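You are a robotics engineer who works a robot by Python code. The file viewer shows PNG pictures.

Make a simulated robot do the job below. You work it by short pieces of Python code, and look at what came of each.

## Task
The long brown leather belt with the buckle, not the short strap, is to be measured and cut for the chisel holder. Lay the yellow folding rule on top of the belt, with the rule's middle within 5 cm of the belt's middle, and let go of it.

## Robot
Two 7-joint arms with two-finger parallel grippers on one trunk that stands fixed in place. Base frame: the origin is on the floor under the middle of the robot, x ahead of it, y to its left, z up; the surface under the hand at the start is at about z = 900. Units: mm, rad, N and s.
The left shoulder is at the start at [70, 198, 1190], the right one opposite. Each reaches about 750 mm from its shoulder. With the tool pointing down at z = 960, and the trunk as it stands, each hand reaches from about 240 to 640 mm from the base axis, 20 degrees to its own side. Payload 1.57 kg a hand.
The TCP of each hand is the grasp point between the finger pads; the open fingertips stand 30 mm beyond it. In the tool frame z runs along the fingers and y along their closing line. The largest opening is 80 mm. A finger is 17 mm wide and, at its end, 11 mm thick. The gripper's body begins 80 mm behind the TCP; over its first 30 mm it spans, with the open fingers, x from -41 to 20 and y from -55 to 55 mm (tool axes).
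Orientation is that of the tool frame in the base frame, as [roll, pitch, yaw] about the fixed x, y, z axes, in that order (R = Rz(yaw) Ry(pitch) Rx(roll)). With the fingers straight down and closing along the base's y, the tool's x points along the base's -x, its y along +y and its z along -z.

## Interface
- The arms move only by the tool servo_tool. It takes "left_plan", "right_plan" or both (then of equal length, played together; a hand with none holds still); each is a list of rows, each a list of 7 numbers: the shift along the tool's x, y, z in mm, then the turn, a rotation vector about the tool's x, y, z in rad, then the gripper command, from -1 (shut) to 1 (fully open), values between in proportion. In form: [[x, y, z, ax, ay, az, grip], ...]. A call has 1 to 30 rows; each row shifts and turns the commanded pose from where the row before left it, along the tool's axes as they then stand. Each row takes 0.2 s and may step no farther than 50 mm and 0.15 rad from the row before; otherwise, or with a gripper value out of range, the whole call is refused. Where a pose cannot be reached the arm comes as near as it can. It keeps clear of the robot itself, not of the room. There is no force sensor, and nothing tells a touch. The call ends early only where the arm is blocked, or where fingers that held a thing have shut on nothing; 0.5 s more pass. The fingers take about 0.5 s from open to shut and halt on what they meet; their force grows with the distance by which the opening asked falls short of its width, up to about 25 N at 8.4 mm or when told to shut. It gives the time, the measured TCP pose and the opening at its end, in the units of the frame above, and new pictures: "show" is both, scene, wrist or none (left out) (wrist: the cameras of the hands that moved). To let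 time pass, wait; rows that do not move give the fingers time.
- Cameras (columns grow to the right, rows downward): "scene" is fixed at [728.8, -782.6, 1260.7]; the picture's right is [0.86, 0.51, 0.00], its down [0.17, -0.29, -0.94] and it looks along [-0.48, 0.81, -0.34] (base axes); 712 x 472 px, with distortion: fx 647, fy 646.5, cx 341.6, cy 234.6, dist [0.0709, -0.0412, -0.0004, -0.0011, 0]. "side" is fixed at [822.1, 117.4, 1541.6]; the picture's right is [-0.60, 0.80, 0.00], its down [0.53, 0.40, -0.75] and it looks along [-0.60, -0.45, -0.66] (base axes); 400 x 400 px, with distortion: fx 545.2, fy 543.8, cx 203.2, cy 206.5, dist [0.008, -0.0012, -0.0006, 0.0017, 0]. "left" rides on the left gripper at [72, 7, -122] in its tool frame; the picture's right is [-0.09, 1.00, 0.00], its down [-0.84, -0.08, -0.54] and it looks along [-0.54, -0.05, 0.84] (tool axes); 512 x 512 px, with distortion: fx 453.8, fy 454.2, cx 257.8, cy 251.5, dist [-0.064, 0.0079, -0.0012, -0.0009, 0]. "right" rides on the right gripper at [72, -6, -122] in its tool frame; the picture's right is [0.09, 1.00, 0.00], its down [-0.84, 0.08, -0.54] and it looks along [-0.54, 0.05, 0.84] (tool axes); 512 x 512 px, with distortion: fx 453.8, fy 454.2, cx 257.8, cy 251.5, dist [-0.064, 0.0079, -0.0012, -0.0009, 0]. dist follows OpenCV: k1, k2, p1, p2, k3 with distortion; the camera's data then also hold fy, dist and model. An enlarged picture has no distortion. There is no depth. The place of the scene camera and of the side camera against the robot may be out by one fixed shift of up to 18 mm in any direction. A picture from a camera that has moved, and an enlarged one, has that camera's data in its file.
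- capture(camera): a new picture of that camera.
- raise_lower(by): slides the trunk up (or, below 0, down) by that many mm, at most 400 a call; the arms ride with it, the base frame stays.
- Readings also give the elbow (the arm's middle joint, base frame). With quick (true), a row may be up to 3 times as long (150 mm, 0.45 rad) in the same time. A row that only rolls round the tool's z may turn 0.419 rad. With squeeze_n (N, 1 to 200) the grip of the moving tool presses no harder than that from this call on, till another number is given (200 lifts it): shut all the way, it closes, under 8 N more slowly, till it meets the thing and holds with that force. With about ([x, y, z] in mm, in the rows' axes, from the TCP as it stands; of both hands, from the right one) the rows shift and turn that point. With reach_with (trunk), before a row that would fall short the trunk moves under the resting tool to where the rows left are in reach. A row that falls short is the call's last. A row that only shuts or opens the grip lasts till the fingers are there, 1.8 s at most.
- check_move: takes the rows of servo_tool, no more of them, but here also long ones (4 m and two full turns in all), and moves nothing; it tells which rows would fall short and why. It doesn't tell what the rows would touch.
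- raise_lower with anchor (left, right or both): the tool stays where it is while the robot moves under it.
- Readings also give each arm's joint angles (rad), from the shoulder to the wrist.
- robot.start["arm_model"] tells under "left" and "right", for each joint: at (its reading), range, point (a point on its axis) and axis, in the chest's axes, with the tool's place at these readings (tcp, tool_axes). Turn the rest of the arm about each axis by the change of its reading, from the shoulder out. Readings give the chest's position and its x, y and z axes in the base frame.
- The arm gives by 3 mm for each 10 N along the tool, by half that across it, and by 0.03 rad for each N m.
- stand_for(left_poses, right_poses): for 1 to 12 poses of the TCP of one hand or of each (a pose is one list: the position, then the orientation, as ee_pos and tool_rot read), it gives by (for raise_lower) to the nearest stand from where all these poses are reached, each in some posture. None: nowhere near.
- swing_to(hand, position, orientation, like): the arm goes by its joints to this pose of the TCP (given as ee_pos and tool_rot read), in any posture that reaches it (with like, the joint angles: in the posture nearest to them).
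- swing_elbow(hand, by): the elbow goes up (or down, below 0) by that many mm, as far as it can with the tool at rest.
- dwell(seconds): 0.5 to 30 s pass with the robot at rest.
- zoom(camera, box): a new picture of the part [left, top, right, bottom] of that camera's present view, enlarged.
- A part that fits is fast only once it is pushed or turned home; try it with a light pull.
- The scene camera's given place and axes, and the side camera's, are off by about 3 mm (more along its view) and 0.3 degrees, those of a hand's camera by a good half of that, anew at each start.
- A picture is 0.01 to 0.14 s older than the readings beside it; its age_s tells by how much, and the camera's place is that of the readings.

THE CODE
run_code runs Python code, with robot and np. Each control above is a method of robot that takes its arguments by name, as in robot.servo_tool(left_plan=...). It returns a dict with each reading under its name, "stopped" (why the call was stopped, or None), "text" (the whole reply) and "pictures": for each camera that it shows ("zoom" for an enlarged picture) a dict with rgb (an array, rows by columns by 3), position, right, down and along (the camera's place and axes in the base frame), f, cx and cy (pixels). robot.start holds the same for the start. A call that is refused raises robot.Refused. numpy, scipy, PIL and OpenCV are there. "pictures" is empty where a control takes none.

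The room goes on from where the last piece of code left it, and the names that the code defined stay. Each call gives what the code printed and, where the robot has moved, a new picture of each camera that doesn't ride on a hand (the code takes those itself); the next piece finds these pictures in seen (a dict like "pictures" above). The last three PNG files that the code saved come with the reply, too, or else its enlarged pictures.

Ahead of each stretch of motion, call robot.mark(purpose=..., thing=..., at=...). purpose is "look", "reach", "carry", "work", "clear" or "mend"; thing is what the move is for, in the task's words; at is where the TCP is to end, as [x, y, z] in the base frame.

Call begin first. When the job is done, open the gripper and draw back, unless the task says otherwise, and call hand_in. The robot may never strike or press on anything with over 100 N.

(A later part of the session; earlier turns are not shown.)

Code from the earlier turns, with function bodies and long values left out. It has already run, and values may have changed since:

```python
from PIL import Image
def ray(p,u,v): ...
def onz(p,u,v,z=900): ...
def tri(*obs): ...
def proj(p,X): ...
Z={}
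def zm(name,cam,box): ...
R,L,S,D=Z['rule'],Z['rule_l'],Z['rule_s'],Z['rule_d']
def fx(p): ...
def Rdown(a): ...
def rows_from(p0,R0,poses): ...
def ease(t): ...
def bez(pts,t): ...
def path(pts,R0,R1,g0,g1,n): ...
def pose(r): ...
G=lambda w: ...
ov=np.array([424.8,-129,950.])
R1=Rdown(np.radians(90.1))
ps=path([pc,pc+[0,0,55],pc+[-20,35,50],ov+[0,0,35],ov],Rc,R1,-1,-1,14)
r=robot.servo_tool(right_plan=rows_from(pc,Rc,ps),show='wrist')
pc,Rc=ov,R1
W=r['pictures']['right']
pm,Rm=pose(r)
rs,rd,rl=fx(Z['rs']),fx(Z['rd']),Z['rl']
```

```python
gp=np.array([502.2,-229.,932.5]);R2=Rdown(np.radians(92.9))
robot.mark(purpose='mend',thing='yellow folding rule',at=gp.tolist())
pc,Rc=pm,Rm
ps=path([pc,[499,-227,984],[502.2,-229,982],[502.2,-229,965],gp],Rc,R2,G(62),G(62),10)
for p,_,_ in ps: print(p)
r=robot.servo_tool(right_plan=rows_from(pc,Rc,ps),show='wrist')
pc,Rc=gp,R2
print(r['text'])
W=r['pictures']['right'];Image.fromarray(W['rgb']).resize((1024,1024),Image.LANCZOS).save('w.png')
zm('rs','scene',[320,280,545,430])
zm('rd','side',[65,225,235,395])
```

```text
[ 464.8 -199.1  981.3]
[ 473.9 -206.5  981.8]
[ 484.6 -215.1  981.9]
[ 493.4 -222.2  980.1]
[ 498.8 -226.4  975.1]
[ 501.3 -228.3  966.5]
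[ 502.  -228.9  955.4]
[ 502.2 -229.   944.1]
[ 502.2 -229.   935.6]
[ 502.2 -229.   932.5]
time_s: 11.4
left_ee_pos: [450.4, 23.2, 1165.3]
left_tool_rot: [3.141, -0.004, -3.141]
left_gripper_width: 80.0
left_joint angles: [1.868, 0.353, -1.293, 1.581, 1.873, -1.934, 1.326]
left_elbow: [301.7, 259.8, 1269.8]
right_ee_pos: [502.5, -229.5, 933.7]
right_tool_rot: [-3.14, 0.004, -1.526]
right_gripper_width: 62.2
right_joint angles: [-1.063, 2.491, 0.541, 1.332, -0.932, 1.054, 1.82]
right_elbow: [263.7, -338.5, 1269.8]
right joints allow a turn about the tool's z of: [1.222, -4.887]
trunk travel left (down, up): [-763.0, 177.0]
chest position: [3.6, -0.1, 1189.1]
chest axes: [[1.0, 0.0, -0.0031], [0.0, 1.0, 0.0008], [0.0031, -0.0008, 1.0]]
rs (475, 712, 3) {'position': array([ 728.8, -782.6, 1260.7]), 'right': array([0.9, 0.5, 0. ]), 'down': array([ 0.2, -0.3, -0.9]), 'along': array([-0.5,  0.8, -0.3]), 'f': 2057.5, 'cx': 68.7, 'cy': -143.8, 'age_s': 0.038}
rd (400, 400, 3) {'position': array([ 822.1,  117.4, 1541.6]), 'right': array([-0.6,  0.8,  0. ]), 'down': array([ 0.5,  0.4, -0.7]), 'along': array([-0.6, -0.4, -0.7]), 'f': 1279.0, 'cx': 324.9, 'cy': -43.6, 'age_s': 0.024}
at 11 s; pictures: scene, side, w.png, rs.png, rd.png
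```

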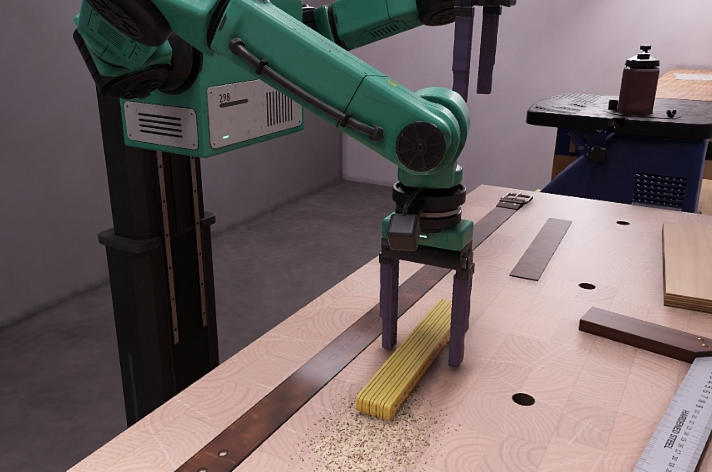

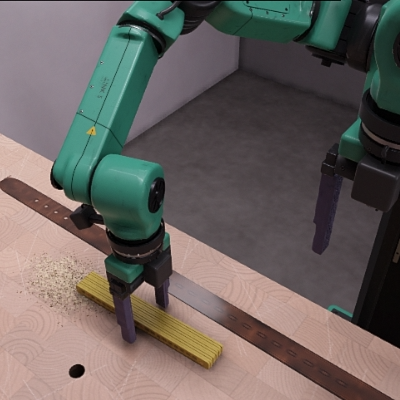

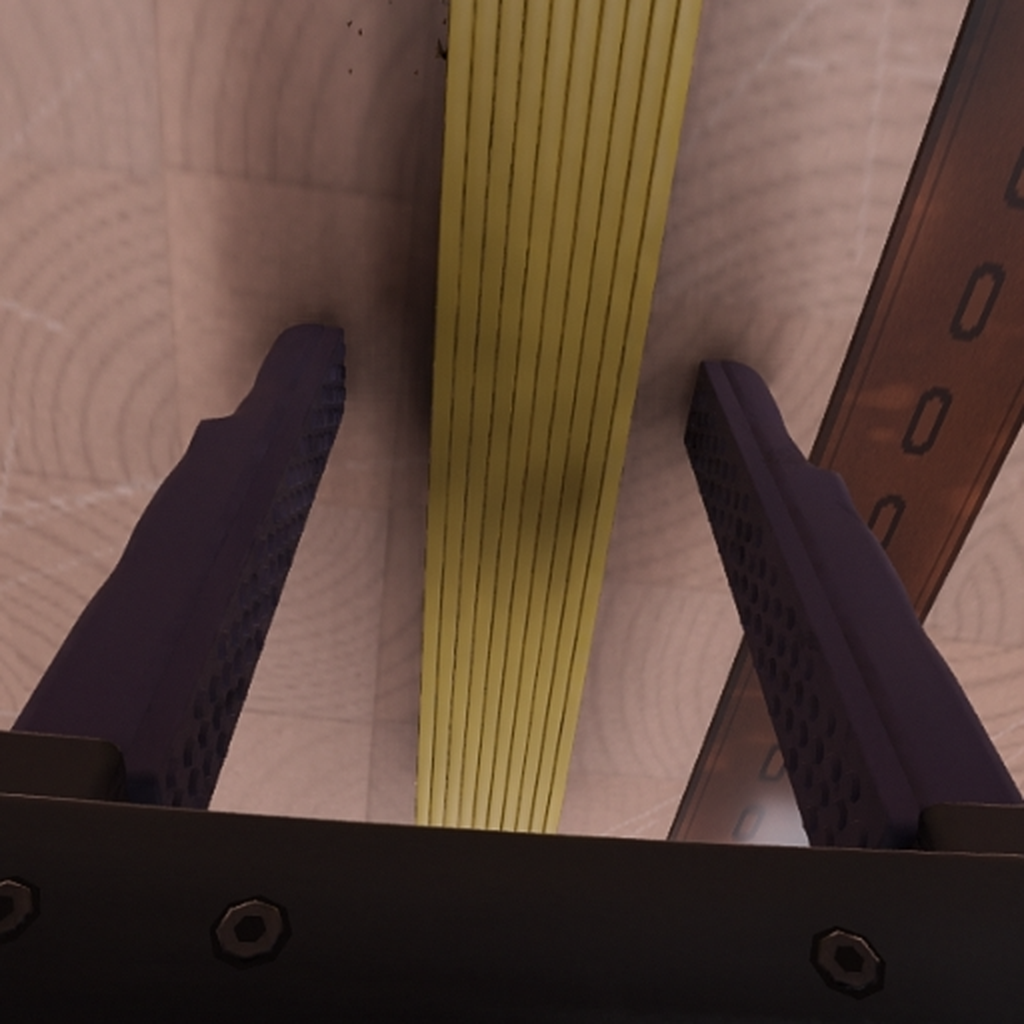

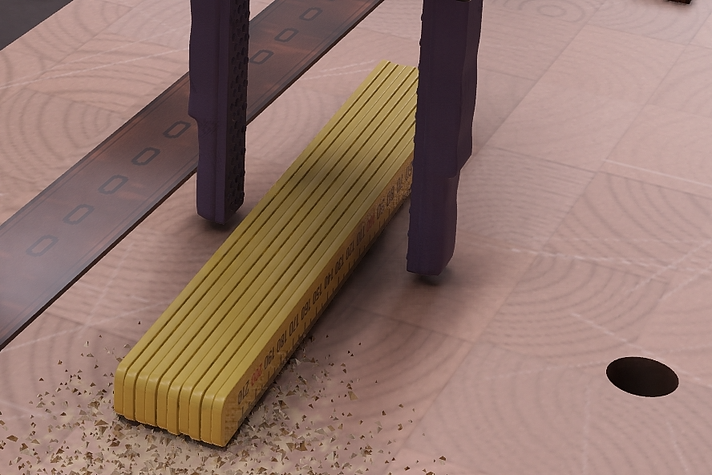

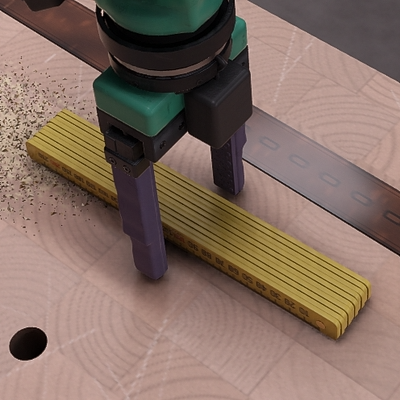

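```python
print([onz(W,u/2,v/2,916) for u,v in [(450,0),(702,0),(417,820),(556,828)]])
gp=np.array([500.7,-229.,931.0])
r=robot.servo_tool(right_plan=rows_from(pc,Rc,[(gp,Rc,G(50)),(gp,Rc,-1),(gp,Rc,-1)]),squeeze_n=200,show='wrist')
pc=gp
print(r['text'])
W=r['pictures']['right'];Wg=W;pg,Rg=pose(r);Image.fromarray(W['rgb']).resize((1024,1024),Image.LANCZOS).save('w.png')
zm('rs','scene',[320,280,545,430])
```

```text
[array([ 520.4, -291.6,  916. ]), array([ 486.5, -296.5,  916. ]), array([ 511.3, -119.5,  916. ]), array([ 477.9, -121.2,  916. ])]
time_s: 12.2
left_ee_pos: [450.5, 23.4, 1165.2]
left_tool_rot: [3.141, -0.004, -3.141]
left_gripper_width: 80.0
left_joint angles: [1.868, 0.353, -1.293, 1.581, 1.873, -1.934, 1.326]
left_elbow: [301.7, 259.8, 1269.8]
right_ee_pos: [502.2, -228.5, 932.9]
right_tool_rot: [3.142, 0.007, -1.524]
right_gripper_width: 33.5
right_joint angles: [-1.065, 2.491, 0.541, 1.335, -0.932, 1.052, 1.822]
right_elbow: [263.7, -338.5, 1269.8]
right joints allow a turn about the tool's z of: [1.222, -4.887]
trunk travel left (down, up): [-763.0, 177.0]
chest position: [3.6, 0.1, 1189.1]
chest axes: [[1.0, 0.0, -0.0031], [0.0, 1.0, 0.0006], [0.0031, -0.0006, 1.0]]
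rs (475, 712, 3) {'position': array([ 728.8, -782.6, 1260.7]), 'right': array([0.9, 0.5, 0. ]), 'down': array([ 0.2, -0.3, -0.9]), 'along': array([-0.5,  0.8, -0.3]), 'f': 2057.5, 'cx': 68.7, 'cy': -143.8, 'age_s': 0.031}
at 12 s; pictures: scene, side, w.png, rs.png
```

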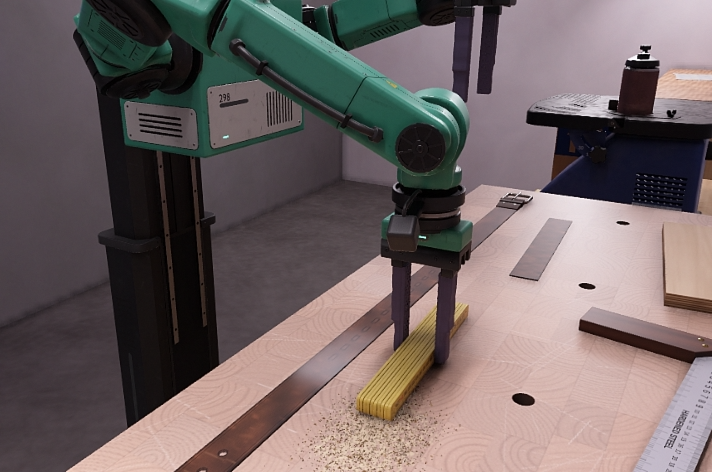

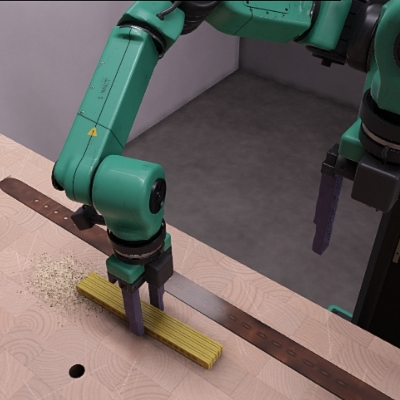

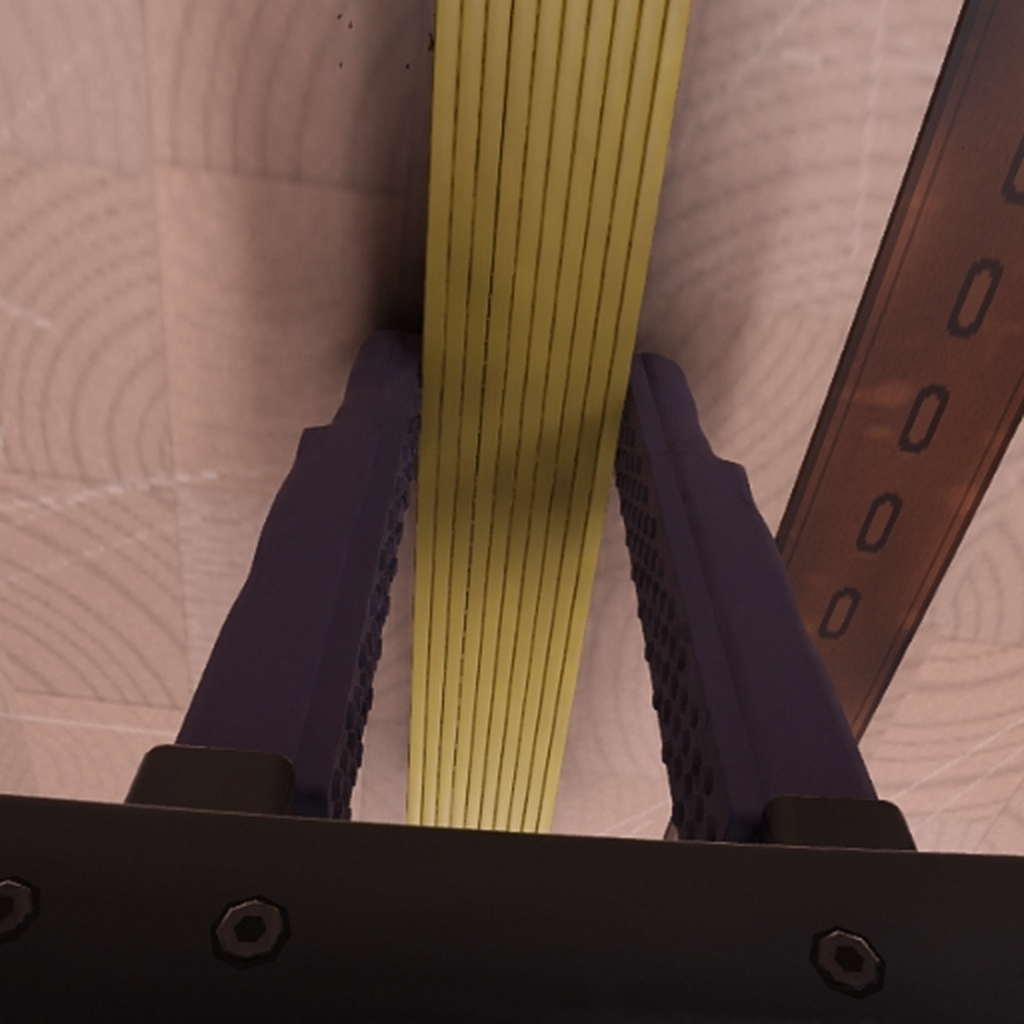

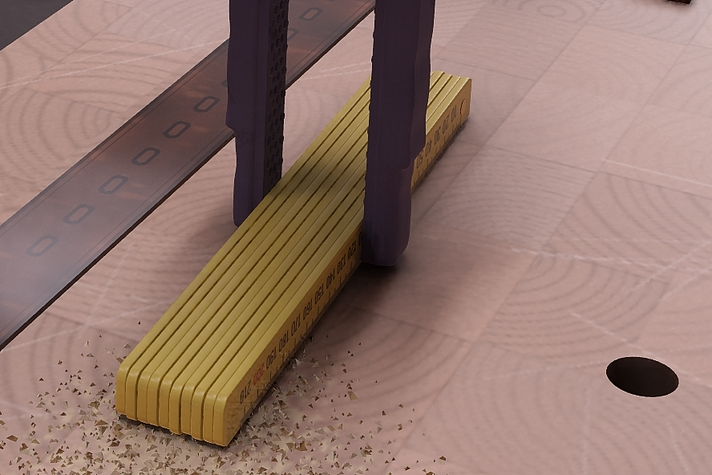

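```python
robot.mark(purpose='carry',thing='yellow folding rule',at=[424.5,-129,935])
ov=np.array([424.3,-129,946.])
R1=Rdown(np.radians(90.1))
ps=path([pc,pc+[0,0,32],pc+[-8,10,32],ov+[0,0,14],ov],Rc,R1,-1,-1,16)
r=robot.servo_tool(right_plan=rows_from(pc,Rc,ps),show='wrist')
pc,Rc=ov,R1
print(r['text'])
W=r['pictures']['right'];Image.fromarray(W['rgb']).resize((1024,1024),Image.LANCZOS).save('w.png')
zm('zs','scene',[300,240,480,360])
zm('zd','side',[150,230,320,400])
```

```text
time_s: 15.7
left_ee_pos: [450.5, 23.7, 1165.3]
left_tool_rot: [3.141, -0.004, -3.141]
left_gripper_width: 80.0
left_joint angles: [1.869, 0.351, -1.293, 1.578, 1.873, -1.936, 1.325]
left_elbow: [301.5, 258.4, 1269.1]
right_ee_pos: [425.5, -127.7, 948.2]
right_tool_rot: [-3.141, 0.001, -1.567]
right_gripper_width: 33.5
right_joint angles: [-0.983, 2.532, 0.691, 1.712, -1.108, 1.044, 2.332]
right_elbow: [262.3, -329.1, 1290.6]
right joints allow a turn about the tool's z of: [0.698, -5.411]
trunk travel left (down, up): [-763.0, 177.0]
chest position: [3.9, -1.3, 1189.6]
chest axes: [[1.0, 0.0, -0.003], [0.0, 1.0, 0.0004], [0.003, -0.0004, 1.0]]
zs (475, 712, 3) {'position': array([ 728.8, -782.6, 1260.7]), 'right': array([0.9, 0.5, 0. ]), 'down': array([ 0.2, -0.3, -0.9]), 'along': array([-0.5,  0.8, -0.3]), 'f': 2563.4, 'cx': 164.8, 'cy': -21.4, 'age_s': 0.019}
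zd (400, 400, 3) {'position': array([ 822.1,  117.4, 1541.6]), 'right': array([-0.6,  0.8,  0. ]), 'down': array([ 0.5,  0.4, -0.7]), 'along': array([-0.6, -0.4, -0.7]), 'f': 1279.6, 'cx': 125.5, 'cy': -55.3, 'age_s': 0.038}
at 16 s; pictures: scene, side, w.png, zs.png, zd.png
```

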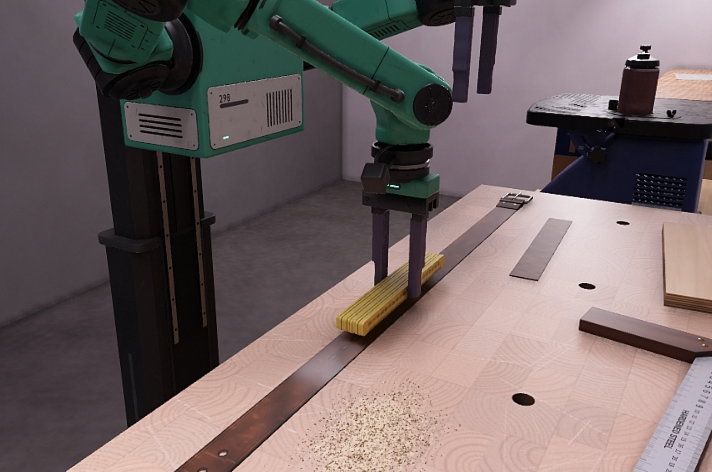

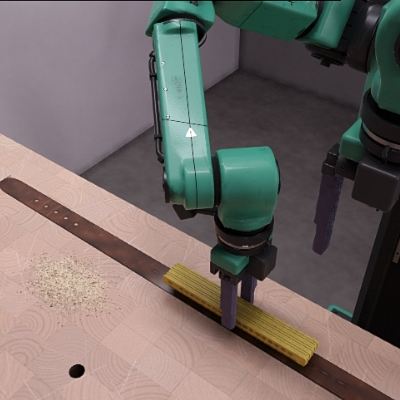

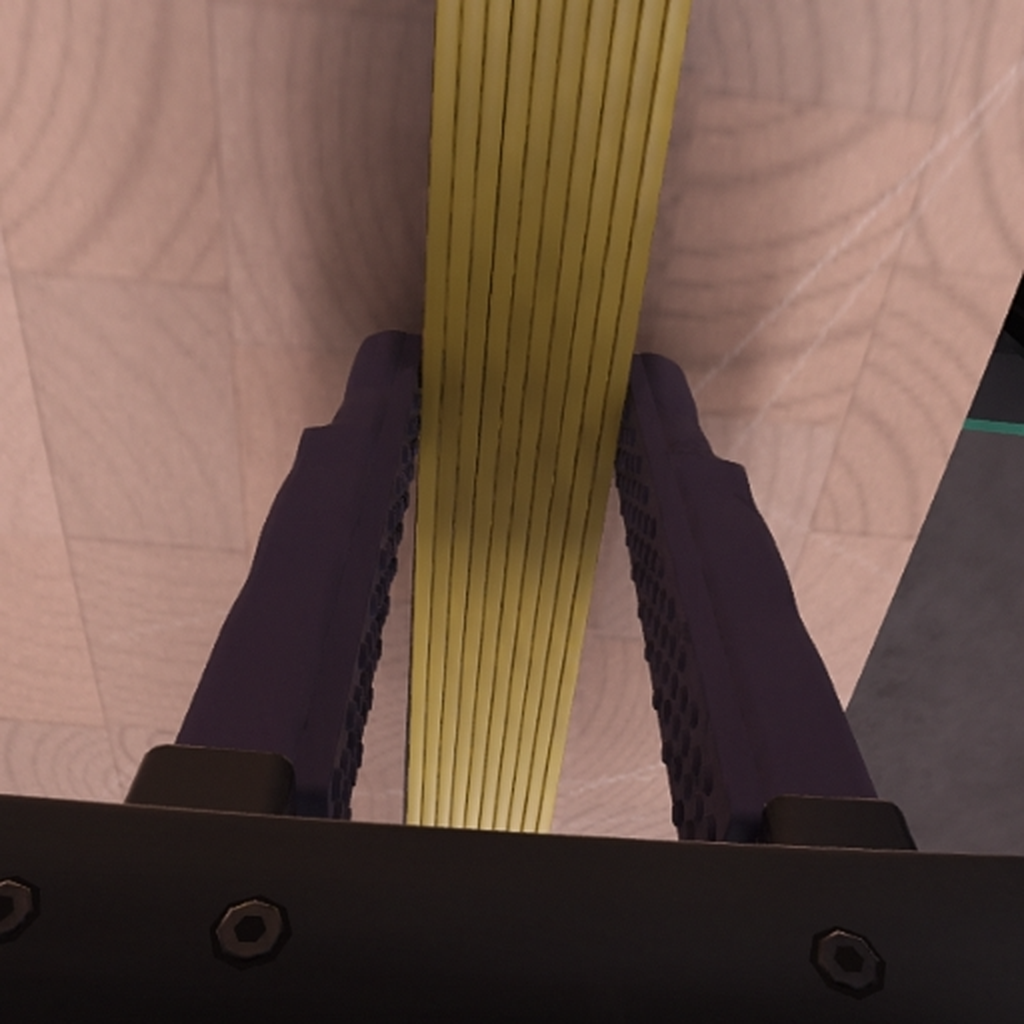

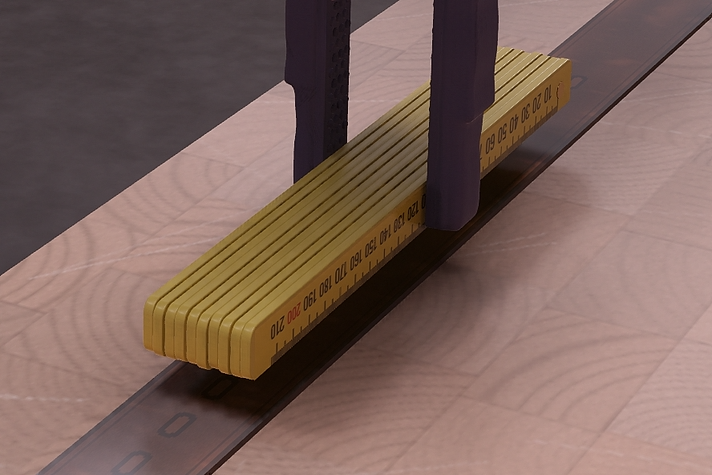

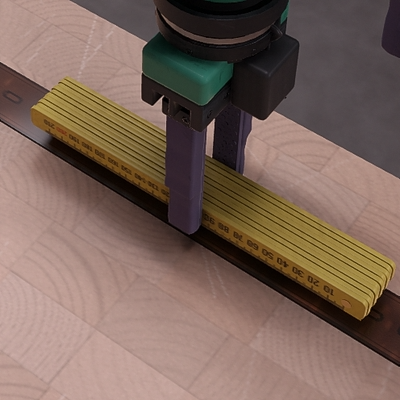

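```python
dn=np.array([424.3,-129,933.7])
ps=path([pc,dn],Rc,Rc,-1,-1,4)
r=robot.servo_tool(right_plan=rows_from(pc,Rc,ps),show='wrist')
pc=dn
print(r['text'])
W=r['pictures']['right'];Image.fromarray(W['rgb']).resize((1024,1024),Image.LANCZOS).save('w.png')
zm('zs','scene',[300,240,480,360])
zm('zd','side',[150,230,320,400])
```

```text
time_s: 16.9
left_ee_pos: [450.5, 23.6, 1165.3]
left_tool_rot: [3.141, -0.004, -3.141]
left_gripper_width: 80.0
left_joint angles: [1.869, 0.351, -1.293, 1.58, 1.873, -1.936, 1.325]
left_elbow: [301.5, 258.4, 1269.1]
right_ee_pos: [423.1, -128.5, 935.2]
right_tool_rot: [-3.139, 0.003, -1.567]
right_gripper_width: 33.5
right_joint angles: [-1.007, 2.541, 0.679, 1.71, -1.119, 1.014, 2.337]
right_elbow: [266.2, -323.7, 1289.0]
right joints allow a turn about the tool's z of: [0.698, -5.411]
trunk travel left (down, up): [-763.0, 177.0]
chest position: [4.0, -1.5, 1189.6]
chest axes: [[1.0, 0.0, -0.003], [0.0, 1.0, 0.0005], [0.003, -0.0005, 1.0]]
zs (475, 712, 3) {'position': array([ 728.8, -782.6, 1260.7]), 'right': array([0.9, 0.5, 0. ]), 'down': array([ 0.2, -0.3, -0.9]), 'along': array([-0.5,  0.8, -0.3]), 'f': 2563.4, 'cx': 164.8, 'cy': -21.4, 'age_s': 0.032}
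zd (400, 400, 3) {'position': array([ 822.1,  117.4, 1541.6]), 'right': array([-0.6,  0.8,  0. ]), 'down': array([ 0.5,  0.4, -0.7]), 'along': array([-0.6, -0.4, -0.7]), 'f': 1279.6, 'cx': 125.5, 'cy': -55.3, 'age_s': 0.018}
at 17 s; pictures: scene, side, w.png, zs.png, zd.png
```

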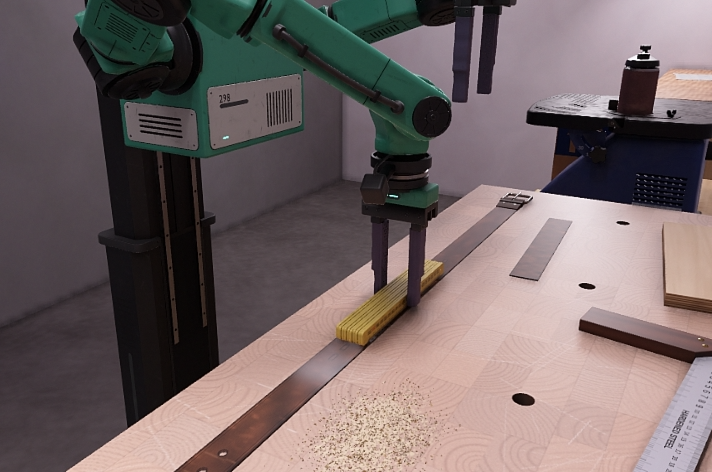

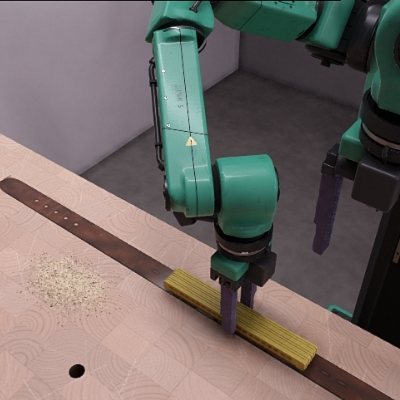

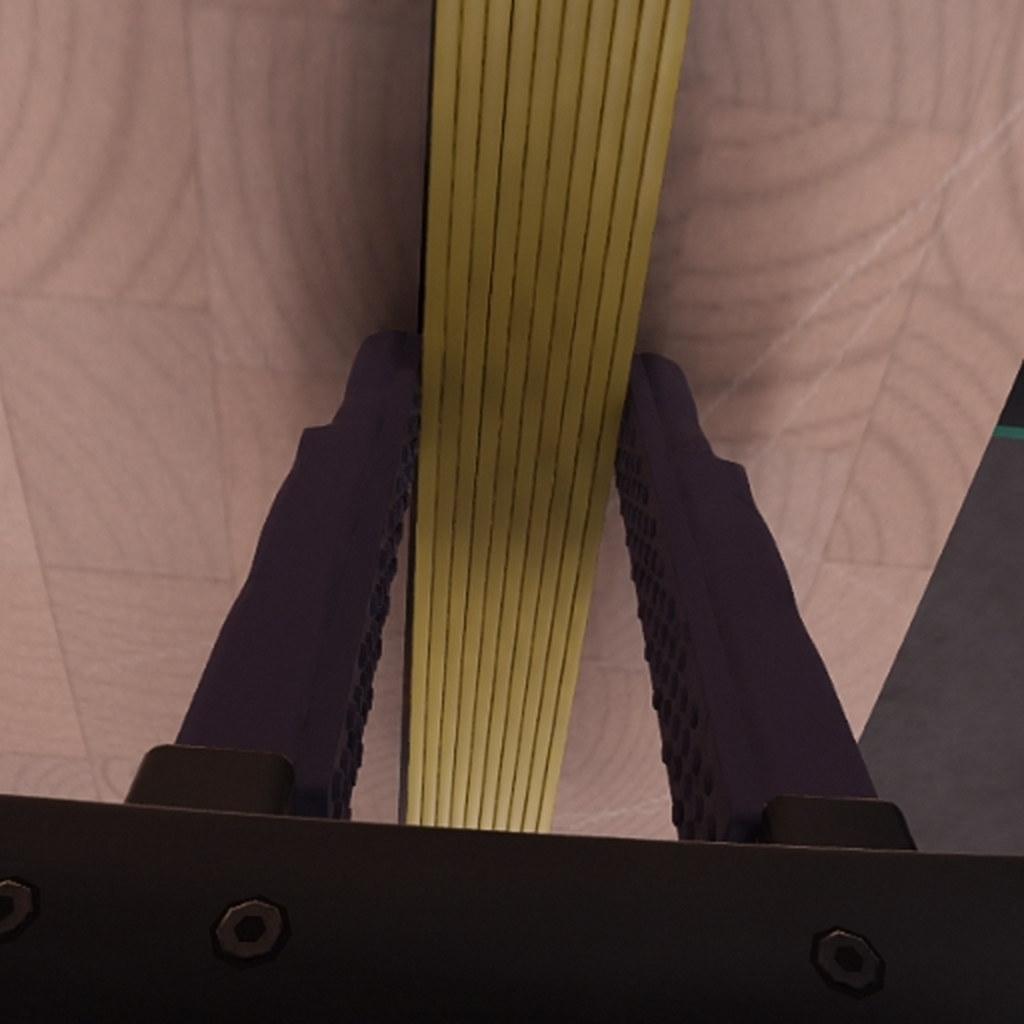

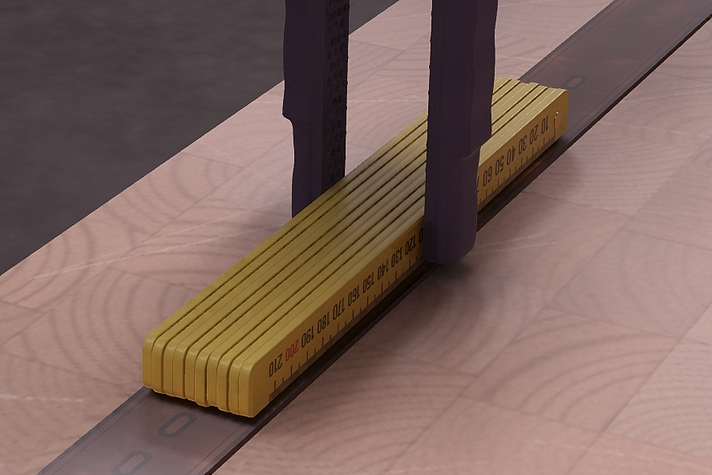

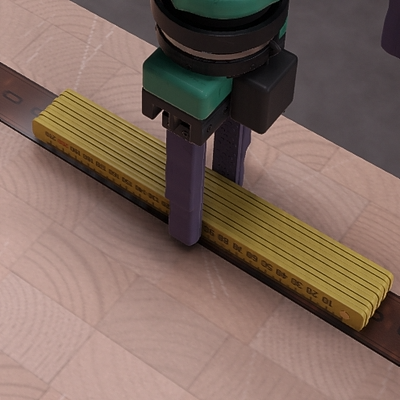

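```python
end=np.array([422,-215,1060.])
robot.mark(purpose='clear',thing='yellow folding rule',at=end.tolist())
ps=[(pc,Rc,G(60))]+path([pc,pc+[0,0,60],pc+[0,-15,95],end],Rc,Rc,G(60),1,9)
r=robot.servo_tool(right_plan=rows_from(pc,Rc,ps),show='wrist')
pc=end
print(r['text'])
W=r['pictures']['right'];Image.fromarray(W['rgb']).resize((1024,1024),Image.LANCZOS).save('w.png')
zm('zs','scene',[300,240,480,360])
zm('zd','side',[150,230,320,400])
```

```text
time_s: 19.6
left_ee_pos: [450.7, 23.3, 1165.2]
left_tool_rot: [3.141, -0.005, -3.141]
left_gripper_width: 80.0
left_joint angles: [1.868, 0.351, -1.293, 1.576, 1.873, -1.936, 1.323]
left_elbow: [301.5, 258.4, 1269.1]
right_ee_pos: [422.9, -216.8, 1062.0]
right_tool_rot: [-3.138, 0.003, -1.568]
right_gripper_width: 79.6
right_joint angles: [-0.651, 2.231, 0.661, 1.719, -1.075, 1.398, 2.087]
right_elbow: [190.4, -384.4, 1306.6]
right joints allow a turn about the tool's z of: [1.047, -5.061]
trunk travel left (down, up): [-763.0, 177.0]
chest position: [3.7, -1.7, 1189.7]
chest axes: [[1.0, 0.0, -0.0028], [0.0, 1.0, 0.0007], [0.0028, -0.0007, 1.0]]
zs (475, 712, 3) {'position': array([ 728.8, -782.6, 1260.7]), 'right': array([0.9, 0.5, 0. ]), 'down': array([ 0.2, -0.3, -0.9]), 'along': array([-0.5,  0.8, -0.3]), 'f': 2563.4, 'cx': 164.8, 'cy': -21.4, 'age_s': 0.022}
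zd (400, 400, 3) {'position': array([ 822.1,  117.4, 1541.6]), 'right': array([-0.6,  0.8,  0. ]), 'down': array([ 0.5,  0.4, -0.7]), 'along': array([-0.6, -0.4, -0.7]), 'f': 1279.6, 'cx': 125.5, 'cy': -55.3, 'age_s': 0.041}
at 20 s; pictures: scene, side, w.png, zs.png, zd.png
```

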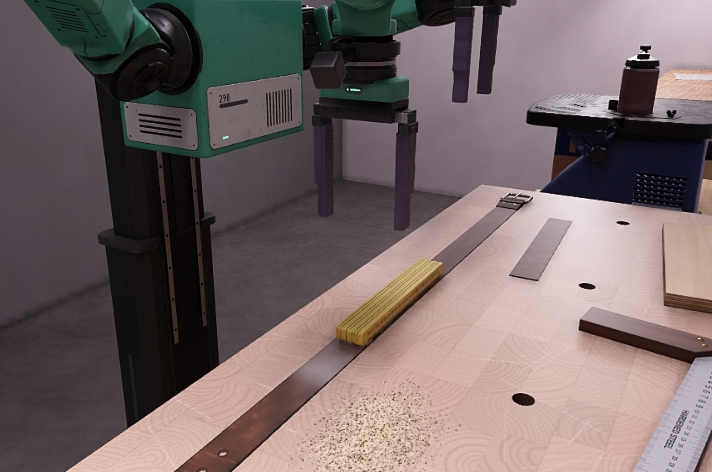

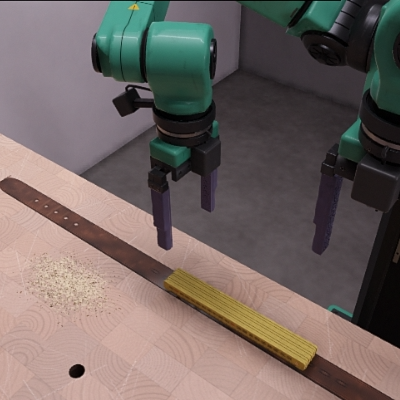

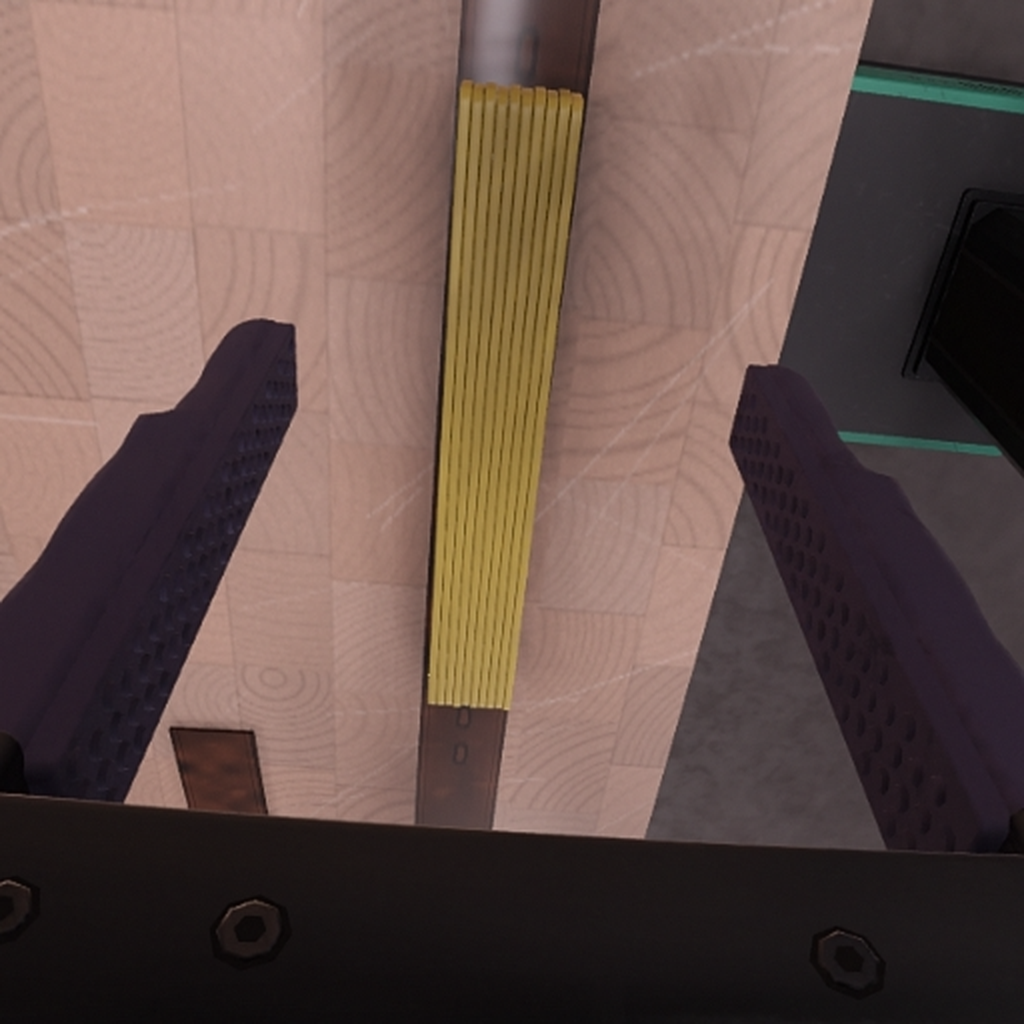

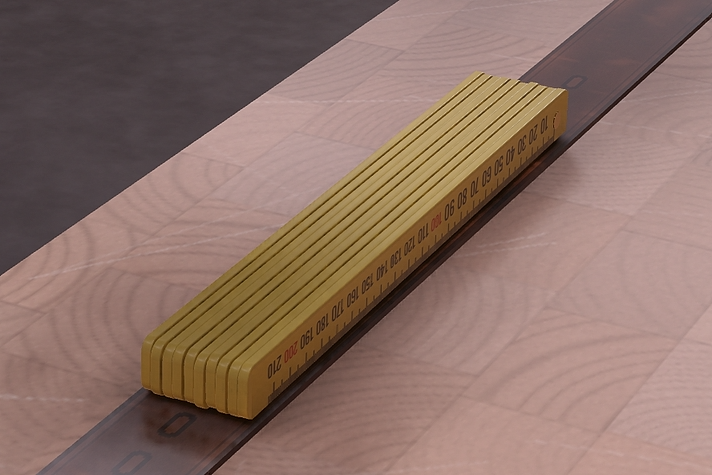

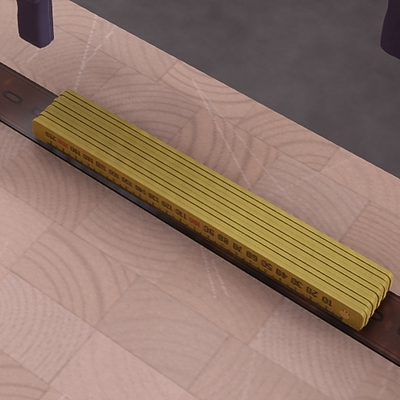

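```python
c=np.array([onz(W,u/2,v/2,919) for u,v in [(461,94),(582,104),(429,704),(510,708)]]);print(c,c.mean(0))
c=np.array([onz(fx(Z['zd']),u,v,919) for u,v in [(69,89),(32,120),(394,274),(365,317)]]);print(c,c.mean(0))
print('belt middle',424.8,(-651+403)/2)
```

```text
[[ 442.  -246.   919. ]
 [ 408.8 -246.6  919. ]
 [ 440.6  -13.5  919. ]
 [ 407.3  -14.6  919. ]] [ 424.7 -130.2  919. ]
[[ 407.8 -243.7  919. ]
 [ 442.  -246.   919. ]
 [ 406.5  -11.2  919. ]
 [ 440.4  -10.8  919. ]] [ 424.2 -127.9  919. ]
belt middle 424.8 -124.0
at 20 s; pictures: none, as the robot has not moved
```

Request:
hand_in()

```text
Handed in.
```

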